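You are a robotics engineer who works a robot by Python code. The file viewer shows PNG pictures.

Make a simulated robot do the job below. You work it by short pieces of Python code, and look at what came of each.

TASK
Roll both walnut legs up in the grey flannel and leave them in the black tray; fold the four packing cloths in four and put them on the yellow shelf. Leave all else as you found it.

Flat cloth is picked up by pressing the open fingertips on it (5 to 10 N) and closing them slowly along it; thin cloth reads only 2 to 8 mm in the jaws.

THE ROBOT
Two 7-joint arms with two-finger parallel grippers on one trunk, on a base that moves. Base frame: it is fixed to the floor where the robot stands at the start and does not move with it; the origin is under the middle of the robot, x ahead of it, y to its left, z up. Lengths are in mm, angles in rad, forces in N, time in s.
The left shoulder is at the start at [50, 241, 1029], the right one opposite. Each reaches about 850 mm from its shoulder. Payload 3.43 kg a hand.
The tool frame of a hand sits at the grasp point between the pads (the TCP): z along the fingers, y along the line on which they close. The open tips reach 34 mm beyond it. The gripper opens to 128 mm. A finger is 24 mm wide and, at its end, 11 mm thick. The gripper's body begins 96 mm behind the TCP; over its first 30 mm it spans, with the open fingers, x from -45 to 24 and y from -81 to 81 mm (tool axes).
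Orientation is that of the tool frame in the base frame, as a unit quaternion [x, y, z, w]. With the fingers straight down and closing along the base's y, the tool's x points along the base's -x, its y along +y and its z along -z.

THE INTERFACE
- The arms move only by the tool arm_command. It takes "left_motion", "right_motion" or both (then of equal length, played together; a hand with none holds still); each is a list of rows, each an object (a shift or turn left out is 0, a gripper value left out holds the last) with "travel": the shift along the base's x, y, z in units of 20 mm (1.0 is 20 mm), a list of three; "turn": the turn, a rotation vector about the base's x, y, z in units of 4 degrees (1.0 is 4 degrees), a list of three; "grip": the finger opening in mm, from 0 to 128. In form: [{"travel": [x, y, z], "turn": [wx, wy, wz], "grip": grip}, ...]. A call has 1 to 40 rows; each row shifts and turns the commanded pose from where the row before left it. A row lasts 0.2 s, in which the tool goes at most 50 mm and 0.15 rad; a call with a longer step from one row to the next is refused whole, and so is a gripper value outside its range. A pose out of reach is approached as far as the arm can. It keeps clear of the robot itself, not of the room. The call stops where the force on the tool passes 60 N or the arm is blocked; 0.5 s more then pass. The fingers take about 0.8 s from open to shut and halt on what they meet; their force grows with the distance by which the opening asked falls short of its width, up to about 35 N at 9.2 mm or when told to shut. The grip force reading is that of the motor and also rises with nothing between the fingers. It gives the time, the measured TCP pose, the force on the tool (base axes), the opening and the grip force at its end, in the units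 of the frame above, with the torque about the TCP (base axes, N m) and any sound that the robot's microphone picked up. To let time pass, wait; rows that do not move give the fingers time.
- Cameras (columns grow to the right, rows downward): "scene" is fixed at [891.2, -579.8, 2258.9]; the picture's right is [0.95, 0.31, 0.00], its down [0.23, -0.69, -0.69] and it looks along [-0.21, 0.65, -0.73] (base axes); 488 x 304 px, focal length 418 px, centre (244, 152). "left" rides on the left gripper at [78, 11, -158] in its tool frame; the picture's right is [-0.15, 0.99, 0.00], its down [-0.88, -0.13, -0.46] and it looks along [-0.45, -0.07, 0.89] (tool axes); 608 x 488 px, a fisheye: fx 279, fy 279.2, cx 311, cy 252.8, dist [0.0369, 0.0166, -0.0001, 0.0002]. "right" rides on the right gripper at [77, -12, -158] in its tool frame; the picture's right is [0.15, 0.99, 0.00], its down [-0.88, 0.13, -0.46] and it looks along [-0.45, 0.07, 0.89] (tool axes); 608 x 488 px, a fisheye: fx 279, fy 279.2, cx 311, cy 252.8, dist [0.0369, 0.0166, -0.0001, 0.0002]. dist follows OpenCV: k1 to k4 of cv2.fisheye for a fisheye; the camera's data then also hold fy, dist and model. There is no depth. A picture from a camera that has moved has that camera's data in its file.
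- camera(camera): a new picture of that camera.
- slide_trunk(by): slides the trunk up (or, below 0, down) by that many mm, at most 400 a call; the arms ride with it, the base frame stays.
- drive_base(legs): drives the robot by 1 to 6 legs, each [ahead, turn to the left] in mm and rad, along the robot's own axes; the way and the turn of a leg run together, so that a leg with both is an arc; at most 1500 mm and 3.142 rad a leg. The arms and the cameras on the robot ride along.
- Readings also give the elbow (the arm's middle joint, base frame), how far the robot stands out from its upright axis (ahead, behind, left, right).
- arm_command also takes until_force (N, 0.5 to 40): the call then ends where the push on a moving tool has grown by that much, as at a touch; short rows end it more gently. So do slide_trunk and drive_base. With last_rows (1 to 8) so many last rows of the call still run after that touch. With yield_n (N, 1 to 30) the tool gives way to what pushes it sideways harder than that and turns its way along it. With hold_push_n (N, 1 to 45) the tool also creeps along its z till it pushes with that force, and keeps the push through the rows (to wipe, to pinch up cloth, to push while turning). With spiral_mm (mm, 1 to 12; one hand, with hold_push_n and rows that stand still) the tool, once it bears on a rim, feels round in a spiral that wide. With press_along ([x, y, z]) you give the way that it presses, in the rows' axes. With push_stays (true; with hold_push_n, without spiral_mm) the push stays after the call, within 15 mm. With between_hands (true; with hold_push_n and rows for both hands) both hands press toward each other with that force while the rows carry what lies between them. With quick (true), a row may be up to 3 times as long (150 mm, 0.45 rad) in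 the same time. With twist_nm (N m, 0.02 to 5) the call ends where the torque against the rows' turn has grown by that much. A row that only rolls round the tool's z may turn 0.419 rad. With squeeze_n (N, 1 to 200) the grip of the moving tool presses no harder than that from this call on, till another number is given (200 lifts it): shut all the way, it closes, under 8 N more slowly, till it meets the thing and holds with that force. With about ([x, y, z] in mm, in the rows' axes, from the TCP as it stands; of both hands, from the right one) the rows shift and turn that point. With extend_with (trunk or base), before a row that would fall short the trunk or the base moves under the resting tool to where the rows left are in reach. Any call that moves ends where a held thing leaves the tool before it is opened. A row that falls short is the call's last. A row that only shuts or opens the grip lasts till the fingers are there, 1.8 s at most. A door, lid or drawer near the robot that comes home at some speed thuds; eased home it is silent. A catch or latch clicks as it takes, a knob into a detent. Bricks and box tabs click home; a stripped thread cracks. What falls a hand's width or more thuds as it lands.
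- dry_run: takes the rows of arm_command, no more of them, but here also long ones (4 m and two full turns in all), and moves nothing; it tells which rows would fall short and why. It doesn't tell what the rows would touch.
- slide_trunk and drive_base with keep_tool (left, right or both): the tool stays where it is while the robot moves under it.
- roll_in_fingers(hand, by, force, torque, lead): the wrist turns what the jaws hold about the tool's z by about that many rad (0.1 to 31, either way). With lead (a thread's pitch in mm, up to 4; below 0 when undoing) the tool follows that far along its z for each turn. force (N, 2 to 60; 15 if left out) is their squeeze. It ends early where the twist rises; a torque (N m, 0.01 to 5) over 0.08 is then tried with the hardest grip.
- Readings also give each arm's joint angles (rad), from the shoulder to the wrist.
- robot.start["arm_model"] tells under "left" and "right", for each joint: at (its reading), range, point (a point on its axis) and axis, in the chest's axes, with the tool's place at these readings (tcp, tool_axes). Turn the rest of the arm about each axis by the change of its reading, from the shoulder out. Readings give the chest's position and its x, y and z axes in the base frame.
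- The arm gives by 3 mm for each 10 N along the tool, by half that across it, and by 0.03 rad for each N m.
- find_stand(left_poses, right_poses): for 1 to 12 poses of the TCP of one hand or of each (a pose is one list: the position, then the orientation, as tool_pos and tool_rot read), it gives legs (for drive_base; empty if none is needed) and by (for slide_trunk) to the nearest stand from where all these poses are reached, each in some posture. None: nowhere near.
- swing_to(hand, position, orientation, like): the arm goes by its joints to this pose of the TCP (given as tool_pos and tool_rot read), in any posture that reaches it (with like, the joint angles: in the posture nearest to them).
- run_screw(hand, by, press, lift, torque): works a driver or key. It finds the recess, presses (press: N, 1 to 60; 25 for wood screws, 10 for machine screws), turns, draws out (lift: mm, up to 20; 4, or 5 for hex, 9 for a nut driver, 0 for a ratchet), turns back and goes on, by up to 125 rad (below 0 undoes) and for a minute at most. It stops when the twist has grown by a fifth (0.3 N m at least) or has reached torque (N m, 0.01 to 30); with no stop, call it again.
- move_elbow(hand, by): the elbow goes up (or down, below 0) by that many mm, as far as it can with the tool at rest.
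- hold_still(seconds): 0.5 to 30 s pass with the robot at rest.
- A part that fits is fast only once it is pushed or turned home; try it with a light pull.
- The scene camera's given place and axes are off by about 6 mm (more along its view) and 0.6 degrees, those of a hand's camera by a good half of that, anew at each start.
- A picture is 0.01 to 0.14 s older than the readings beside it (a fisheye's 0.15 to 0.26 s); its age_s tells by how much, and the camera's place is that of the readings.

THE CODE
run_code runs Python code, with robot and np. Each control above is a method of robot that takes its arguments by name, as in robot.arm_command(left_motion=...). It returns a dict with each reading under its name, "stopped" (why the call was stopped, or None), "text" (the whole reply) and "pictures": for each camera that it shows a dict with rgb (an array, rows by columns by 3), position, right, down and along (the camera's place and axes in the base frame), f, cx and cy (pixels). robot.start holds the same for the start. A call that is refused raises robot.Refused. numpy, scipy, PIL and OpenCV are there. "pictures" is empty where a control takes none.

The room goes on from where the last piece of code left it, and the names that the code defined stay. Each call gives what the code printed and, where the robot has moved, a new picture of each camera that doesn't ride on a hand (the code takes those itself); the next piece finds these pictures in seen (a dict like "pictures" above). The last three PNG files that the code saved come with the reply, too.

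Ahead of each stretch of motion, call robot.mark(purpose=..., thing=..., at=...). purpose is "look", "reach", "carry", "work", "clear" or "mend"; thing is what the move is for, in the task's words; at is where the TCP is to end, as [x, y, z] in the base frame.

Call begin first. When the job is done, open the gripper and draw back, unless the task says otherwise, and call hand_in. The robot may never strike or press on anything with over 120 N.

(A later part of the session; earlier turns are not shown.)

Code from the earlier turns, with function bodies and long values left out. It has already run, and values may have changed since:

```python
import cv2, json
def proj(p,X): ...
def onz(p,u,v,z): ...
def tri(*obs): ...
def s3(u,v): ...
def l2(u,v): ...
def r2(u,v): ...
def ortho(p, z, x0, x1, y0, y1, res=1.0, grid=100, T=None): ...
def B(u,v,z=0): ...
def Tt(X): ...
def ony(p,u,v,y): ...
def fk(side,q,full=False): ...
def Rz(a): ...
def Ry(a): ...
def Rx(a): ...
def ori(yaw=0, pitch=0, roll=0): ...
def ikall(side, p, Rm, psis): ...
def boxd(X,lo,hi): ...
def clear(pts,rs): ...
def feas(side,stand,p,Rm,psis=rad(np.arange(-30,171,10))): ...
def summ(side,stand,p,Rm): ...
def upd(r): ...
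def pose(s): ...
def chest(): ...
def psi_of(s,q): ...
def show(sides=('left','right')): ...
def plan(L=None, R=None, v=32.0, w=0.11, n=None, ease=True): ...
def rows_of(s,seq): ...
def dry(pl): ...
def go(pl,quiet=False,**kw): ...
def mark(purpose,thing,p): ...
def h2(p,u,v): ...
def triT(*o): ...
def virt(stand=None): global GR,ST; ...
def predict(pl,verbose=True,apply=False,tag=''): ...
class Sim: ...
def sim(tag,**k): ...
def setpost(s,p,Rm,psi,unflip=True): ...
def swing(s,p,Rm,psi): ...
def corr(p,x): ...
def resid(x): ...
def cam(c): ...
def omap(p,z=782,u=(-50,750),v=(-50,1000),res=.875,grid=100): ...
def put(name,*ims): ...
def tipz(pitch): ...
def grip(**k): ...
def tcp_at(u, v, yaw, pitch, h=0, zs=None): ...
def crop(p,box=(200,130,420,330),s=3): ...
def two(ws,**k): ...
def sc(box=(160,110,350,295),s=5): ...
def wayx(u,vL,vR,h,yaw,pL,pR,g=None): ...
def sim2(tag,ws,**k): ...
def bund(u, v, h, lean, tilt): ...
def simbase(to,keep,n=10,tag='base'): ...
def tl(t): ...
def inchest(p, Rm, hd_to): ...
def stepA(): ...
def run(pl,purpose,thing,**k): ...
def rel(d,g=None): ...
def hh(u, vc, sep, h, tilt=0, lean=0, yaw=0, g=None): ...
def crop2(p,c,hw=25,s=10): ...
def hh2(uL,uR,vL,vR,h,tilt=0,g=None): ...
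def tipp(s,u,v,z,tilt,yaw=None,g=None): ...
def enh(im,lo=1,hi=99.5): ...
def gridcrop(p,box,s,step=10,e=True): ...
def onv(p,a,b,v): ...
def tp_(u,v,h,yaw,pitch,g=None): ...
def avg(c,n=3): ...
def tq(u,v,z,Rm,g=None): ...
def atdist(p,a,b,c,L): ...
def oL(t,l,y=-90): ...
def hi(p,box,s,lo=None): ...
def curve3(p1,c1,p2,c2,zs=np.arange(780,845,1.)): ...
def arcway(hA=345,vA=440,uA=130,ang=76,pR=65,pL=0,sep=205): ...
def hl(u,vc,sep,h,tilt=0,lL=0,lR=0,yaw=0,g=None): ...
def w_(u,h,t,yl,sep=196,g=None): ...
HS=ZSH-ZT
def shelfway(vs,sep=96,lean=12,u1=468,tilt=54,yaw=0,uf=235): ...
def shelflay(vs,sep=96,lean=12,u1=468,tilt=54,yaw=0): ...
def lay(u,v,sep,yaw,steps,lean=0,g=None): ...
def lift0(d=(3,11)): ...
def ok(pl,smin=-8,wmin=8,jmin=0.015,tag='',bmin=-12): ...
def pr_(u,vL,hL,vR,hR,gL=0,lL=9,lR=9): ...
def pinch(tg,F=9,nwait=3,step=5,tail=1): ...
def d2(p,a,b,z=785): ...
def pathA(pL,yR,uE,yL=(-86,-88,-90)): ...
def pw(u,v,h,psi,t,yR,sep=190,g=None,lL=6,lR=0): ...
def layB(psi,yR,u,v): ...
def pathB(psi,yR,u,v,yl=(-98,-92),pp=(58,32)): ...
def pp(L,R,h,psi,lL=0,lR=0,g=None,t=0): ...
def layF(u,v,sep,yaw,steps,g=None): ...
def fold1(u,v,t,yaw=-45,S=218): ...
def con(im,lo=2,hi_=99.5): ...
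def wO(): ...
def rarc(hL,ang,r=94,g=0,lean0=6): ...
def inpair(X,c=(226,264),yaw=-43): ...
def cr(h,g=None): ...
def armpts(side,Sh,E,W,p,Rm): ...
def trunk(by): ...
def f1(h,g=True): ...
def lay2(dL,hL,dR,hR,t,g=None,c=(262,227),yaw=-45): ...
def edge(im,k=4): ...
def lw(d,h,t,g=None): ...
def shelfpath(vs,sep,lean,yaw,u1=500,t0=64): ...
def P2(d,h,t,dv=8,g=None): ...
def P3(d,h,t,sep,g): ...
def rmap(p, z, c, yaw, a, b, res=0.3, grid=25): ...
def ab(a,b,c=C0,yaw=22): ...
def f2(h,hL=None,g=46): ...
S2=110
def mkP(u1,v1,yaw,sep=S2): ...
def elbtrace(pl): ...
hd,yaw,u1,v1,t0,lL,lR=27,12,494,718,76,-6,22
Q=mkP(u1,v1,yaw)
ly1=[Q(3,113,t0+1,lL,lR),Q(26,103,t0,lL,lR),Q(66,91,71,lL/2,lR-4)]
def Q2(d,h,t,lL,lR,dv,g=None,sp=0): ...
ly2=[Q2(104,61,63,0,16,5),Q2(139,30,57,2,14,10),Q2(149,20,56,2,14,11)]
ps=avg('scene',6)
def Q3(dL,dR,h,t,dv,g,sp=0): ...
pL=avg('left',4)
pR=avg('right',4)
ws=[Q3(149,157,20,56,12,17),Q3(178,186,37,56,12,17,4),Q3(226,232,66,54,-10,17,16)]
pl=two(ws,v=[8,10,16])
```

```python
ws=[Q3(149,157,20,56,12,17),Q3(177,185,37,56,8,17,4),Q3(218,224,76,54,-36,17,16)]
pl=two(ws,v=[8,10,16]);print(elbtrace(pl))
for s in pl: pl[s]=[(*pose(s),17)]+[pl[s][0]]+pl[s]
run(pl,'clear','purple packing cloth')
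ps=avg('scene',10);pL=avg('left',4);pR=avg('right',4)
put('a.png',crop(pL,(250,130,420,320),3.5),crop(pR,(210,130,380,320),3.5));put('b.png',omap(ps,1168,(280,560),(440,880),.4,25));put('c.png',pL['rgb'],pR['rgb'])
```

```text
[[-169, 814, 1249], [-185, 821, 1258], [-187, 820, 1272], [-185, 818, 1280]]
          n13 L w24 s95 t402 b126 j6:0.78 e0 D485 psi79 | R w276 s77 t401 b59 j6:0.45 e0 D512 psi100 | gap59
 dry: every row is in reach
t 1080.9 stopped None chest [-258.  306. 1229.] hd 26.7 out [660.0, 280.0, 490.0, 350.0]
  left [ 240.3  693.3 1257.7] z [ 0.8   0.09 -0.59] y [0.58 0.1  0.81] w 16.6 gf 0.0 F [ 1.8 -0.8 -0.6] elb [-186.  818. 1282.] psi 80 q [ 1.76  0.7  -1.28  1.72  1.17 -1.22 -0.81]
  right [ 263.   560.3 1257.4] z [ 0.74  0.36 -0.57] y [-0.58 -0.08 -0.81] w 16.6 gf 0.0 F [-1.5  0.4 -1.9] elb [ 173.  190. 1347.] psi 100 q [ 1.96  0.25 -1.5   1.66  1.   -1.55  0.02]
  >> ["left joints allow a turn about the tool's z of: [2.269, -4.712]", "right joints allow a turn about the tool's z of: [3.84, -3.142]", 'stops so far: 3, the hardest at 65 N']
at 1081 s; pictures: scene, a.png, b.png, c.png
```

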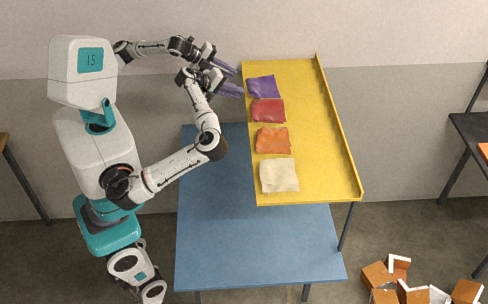

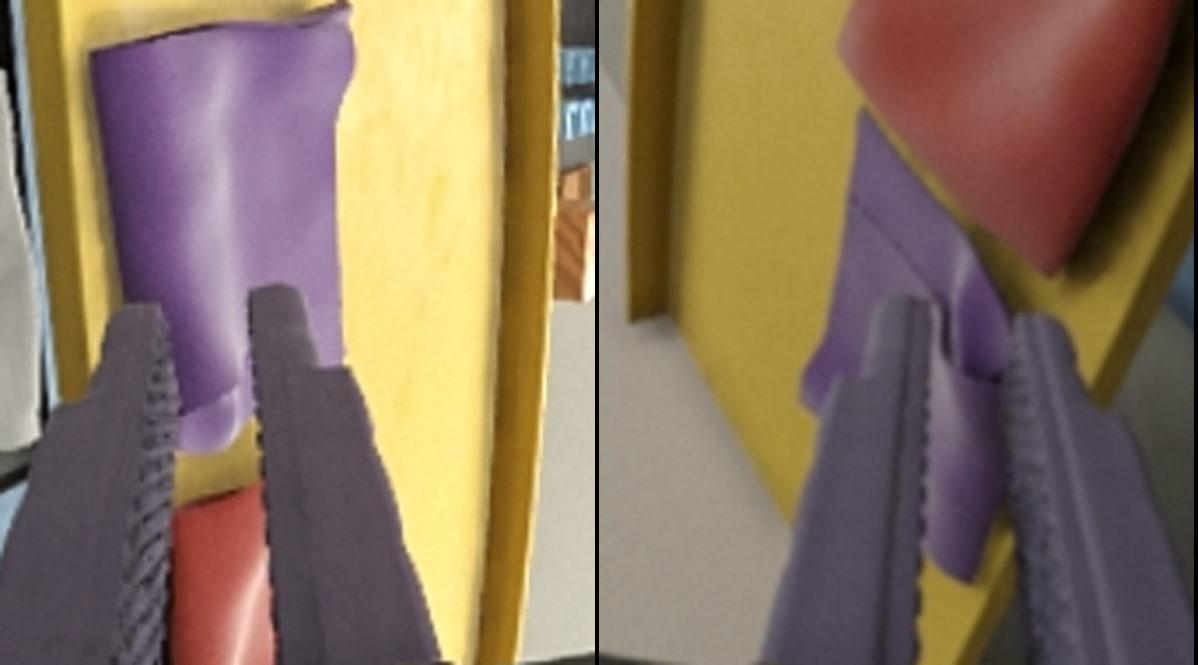

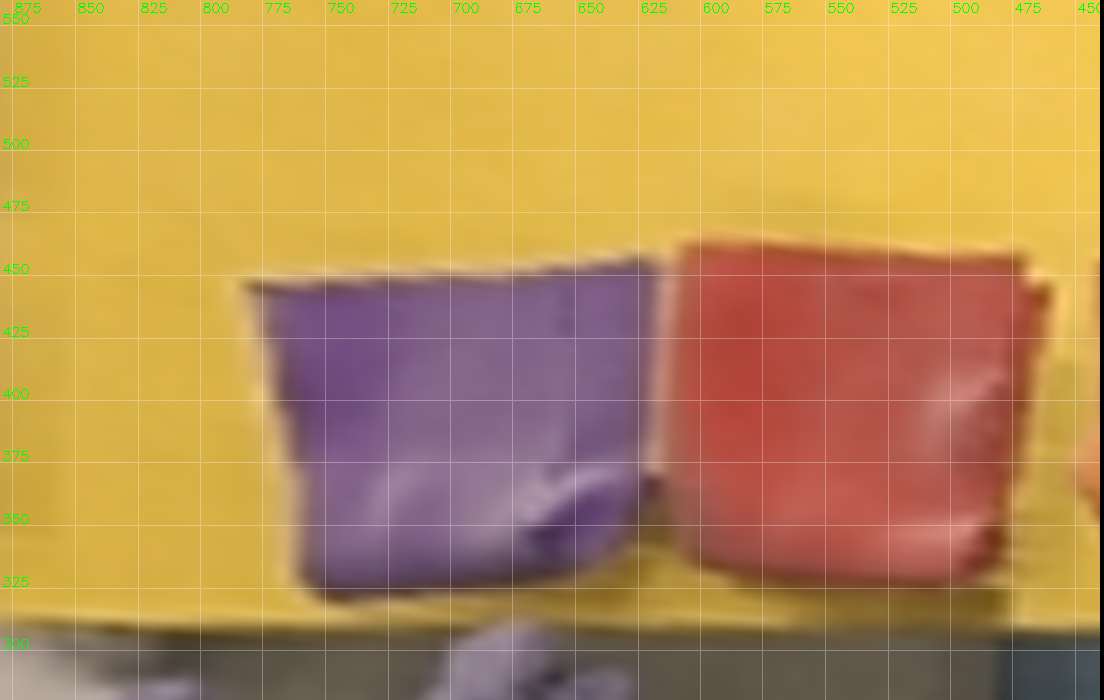

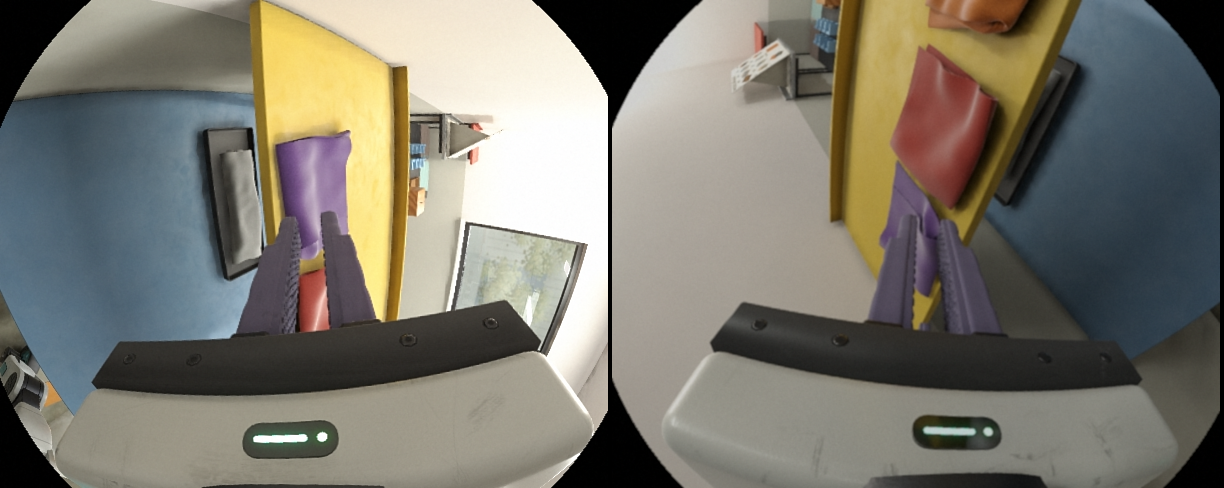

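```python
a=hl(215,560,110,HS+105,48,4,14,14,90)[0];b=hl(190,480,110,HS+105,48,4,6,10,90)[1]
pl=plan([a],[b],v=20);print(elbtrace(pl))
run(pl,'clear','purple packing cloth')
ps=avg('scene',10);pL=avg('left',5);pR=avg('right',5)
put('c.png',pL['rgb'],pR['rgb']);put('b.png',omap(ps,1168,(280,560),(80,880),.6,50));put('a.png',crop(pL,(250,120,400,300),5))
```

```text
[[-184, 815, 1291], [-179, 809, 1305], [-173, 801, 1319], [-170, 797, 1325]]
          n11 L w28 s188 t465 b120 j6:0.49 e0 D426 psi85 | R w352 s159 t402 b80 j6:0.09 e0 D436 psi101 | gap76
 dry: every row is in reach
t 1083.6 stopped None chest [-258.  306. 1229.] hd 26.7 out [590.0, 280.0, 460.0, 430.0]
  left [ 176.4  609.4 1289.8] z [ 0.73  0.11 -0.67] y [0.65 0.16 0.74] w 90.4 gf 0.0 F [ 1.5  1.5 -1.3] elb [-169.  797. 1324.] psi 84 q [ 1.91  0.59 -1.23  1.87  1.3  -1.52 -0.54]
  right [ 174.9  417.3 1289.7] z [ 0.71  0.23 -0.67] y [-0.66 -0.12 -0.74] w 90.0 gf 0.1 F [-0.4  0.2 -1. ] elb [ 140.   93. 1419.] psi 113 q [ 2.3   0.49 -1.5   2.05  1.5  -1.74  0.18]
  >> ["left joints allow a turn about the tool's z of: [2.443, -3.665]", "right joints allow a turn about the tool's z of: [2.793, -3.142]", 'stops so far: 3, the hardest at 65 N']
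at 1084 s; pictures: scene, c.png, b.png, a.png
```

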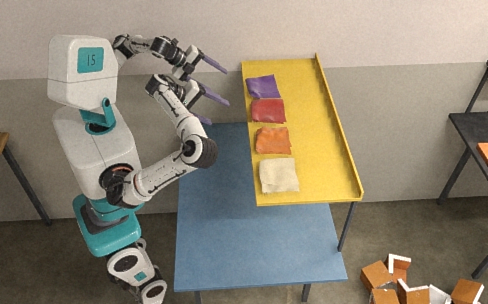

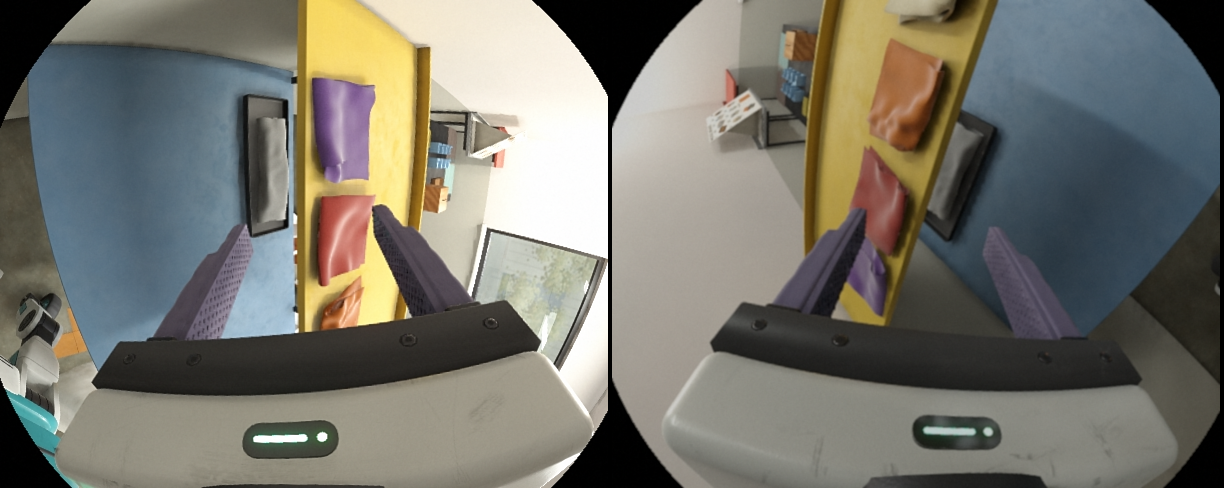

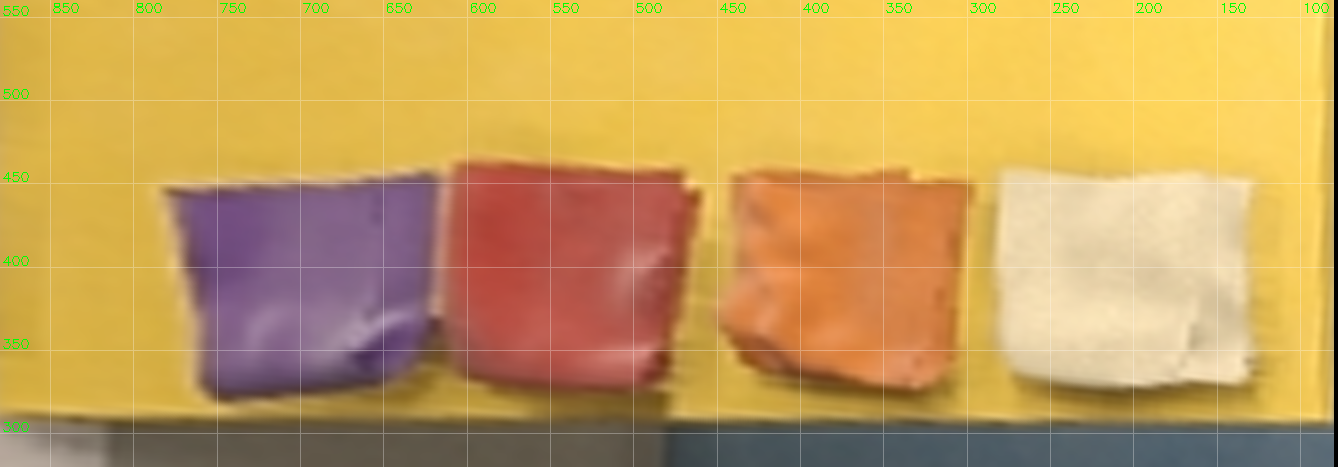

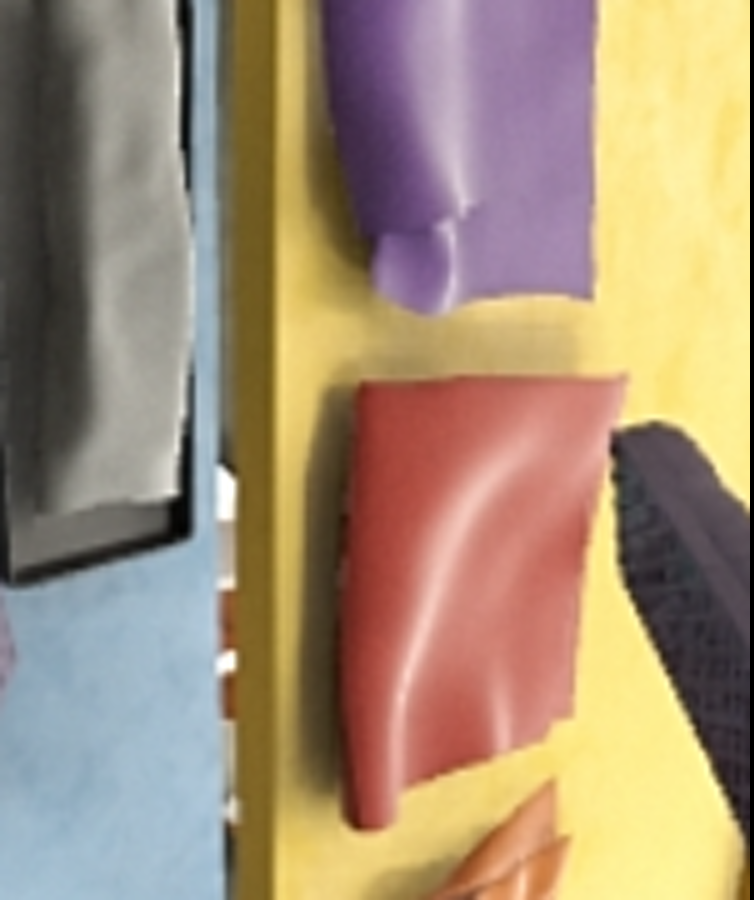

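```python
p0=robot.start['pictures']['scene']['rgb']
put('a.png',cv2.resize(p0,None,fx=1.5,fy=1.5,interpolation=cv2.INTER_CUBIC),cv2.resize(ps['rgb'],None,fx=1.5,fy=1.5,interpolation=cv2.INTER_CUBIC))
put('b.png',crop(pL,(230,65,390,255),5),crop(pR,(220,100,400,320),4))
```

```text
at 1084 s; pictures: a.png, b.png
```

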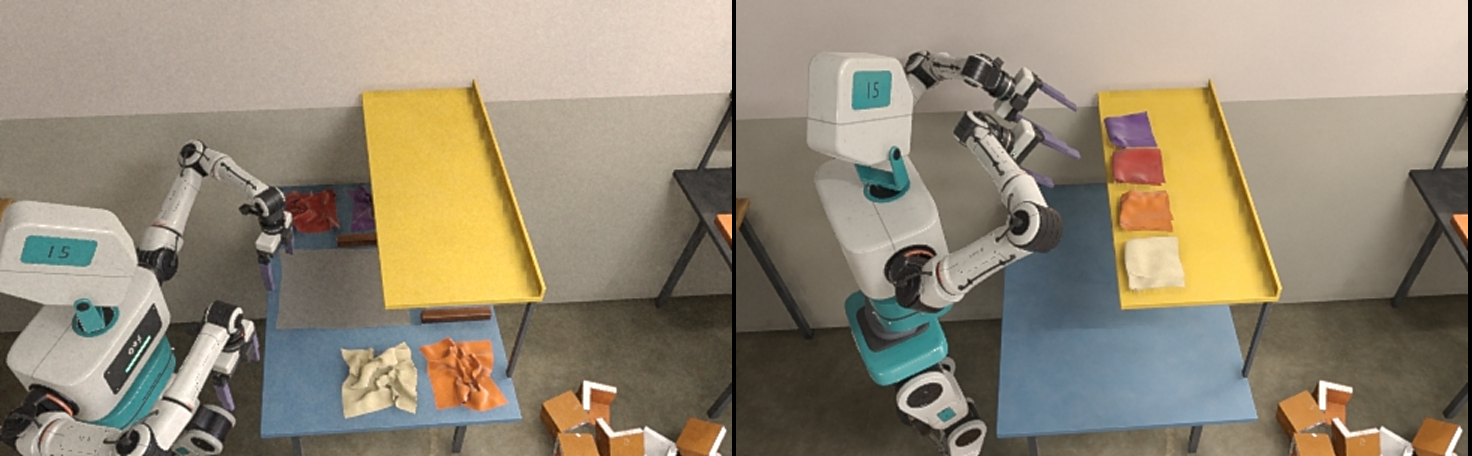

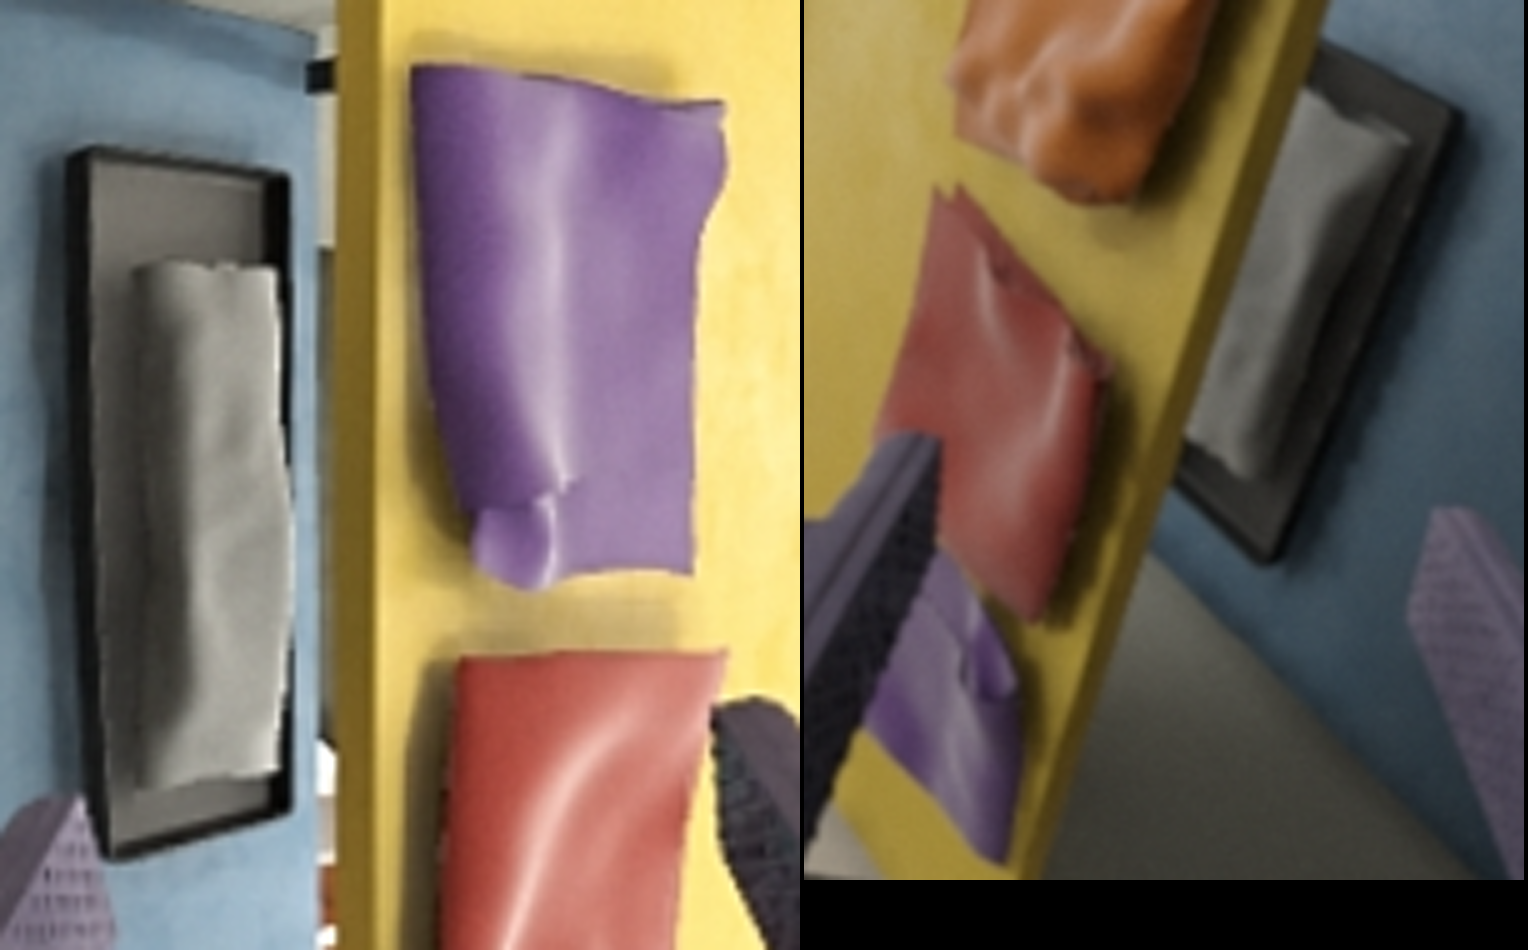

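```python
pL=avg('left',8);pR=avg('right',10);ps=avg('scene',12)
put('a.png',gridcrop(pL,(305,140,385,205),11,5,False),gridcrop(pR,(235,230,295,300),10,5,False));put('b.png',gridcrop(ps,(240,68,292,108),20,2,False))
```

```text
at 1084 s; pictures: a.png, b.png
```

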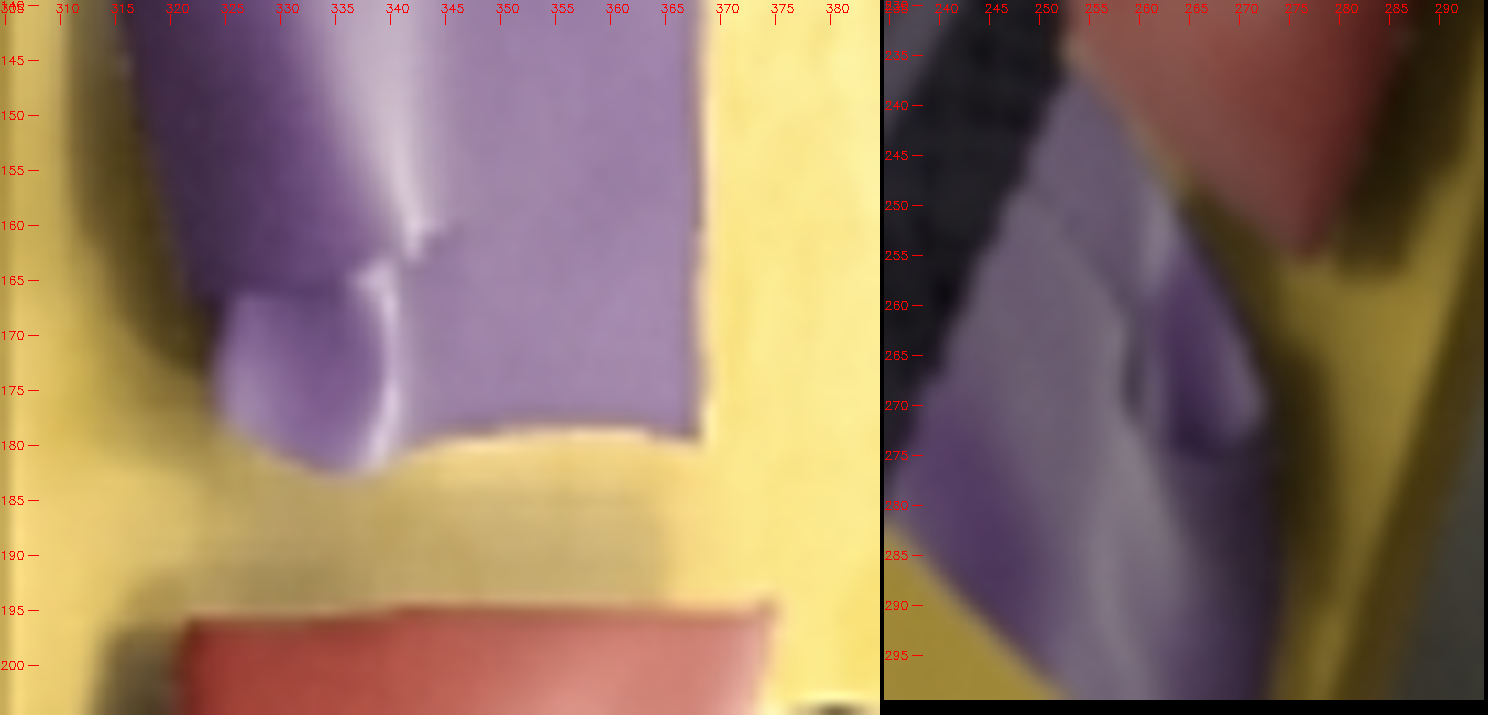

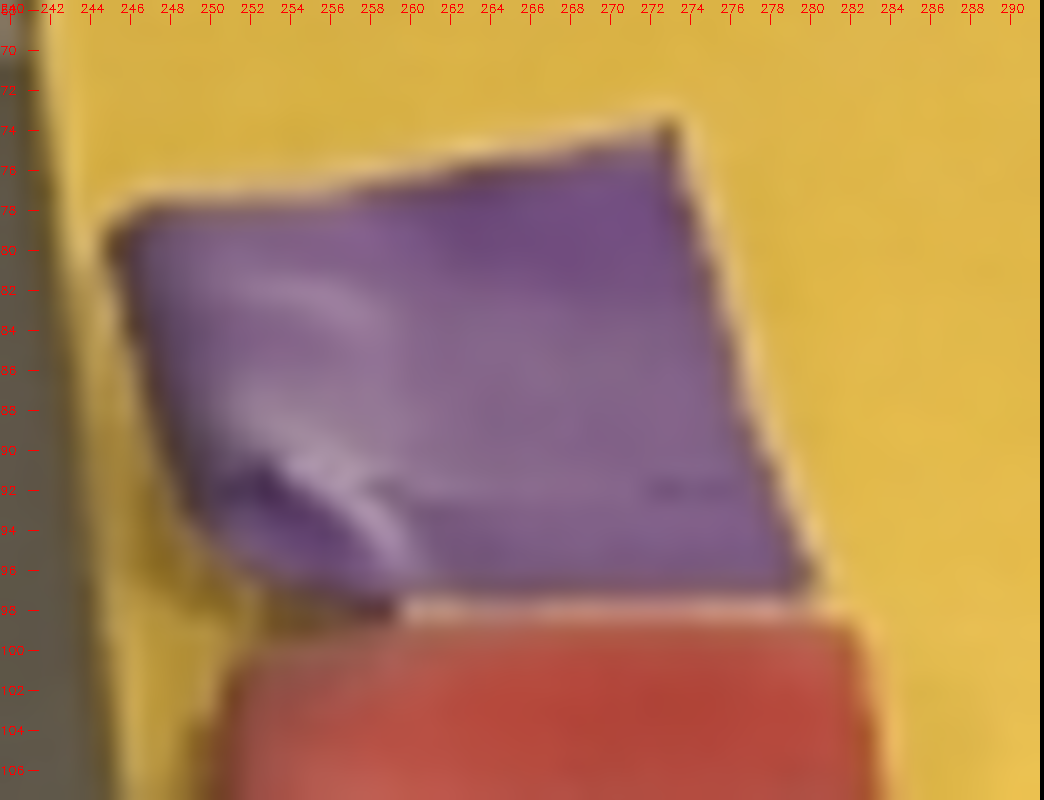

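```python
for nm,o in dict(curltop=((pL,338.5,165),(ps,254.3,91)),curlend=((pL,338,181.5),(ps,259.5,96.5)),curlend2=((pL,338,181.5),(pR,263,253)),dent=((pL,331,166.5),(ps,251.7,92)),dent2=((pL,331,166.5),(pR,266,274)),hemcorner=((pL,368,179.7),(ps,280,97)),redcorner=((pL,321.5,196.5),(ps,251,100.7)),redfar=((pL,375,194),(ps,282.3,98.8))).items():
    X,e=triT(*o);print(nm,X-[0,0,1162],e)
```

```text
curltop [351.1 651.   17.1] [1.0, 1.0]
curlend [369.9 627.4   4.4] [2.5, 2.5]
curlend2 [365.5 627.    8.7] [2.9, 2.9]
dent [340.  649.2  13.7] [1.2, 1.2]
dent2 [337.8 648.9  17.1] [2.4, 2.4]
hemcorner [4.556e+02 6.240e+02 6.000e-01] [1.3, 1.3]
redcorner [334.4 608.7   2.2] [0.2, 0.2]
redfar [461.7 600.5  11. ] [0.3, 0.3]
at 1084 s; pictures: none, as the robot has not moved
```

Request:
hand_in()

```text
Handed in.
```

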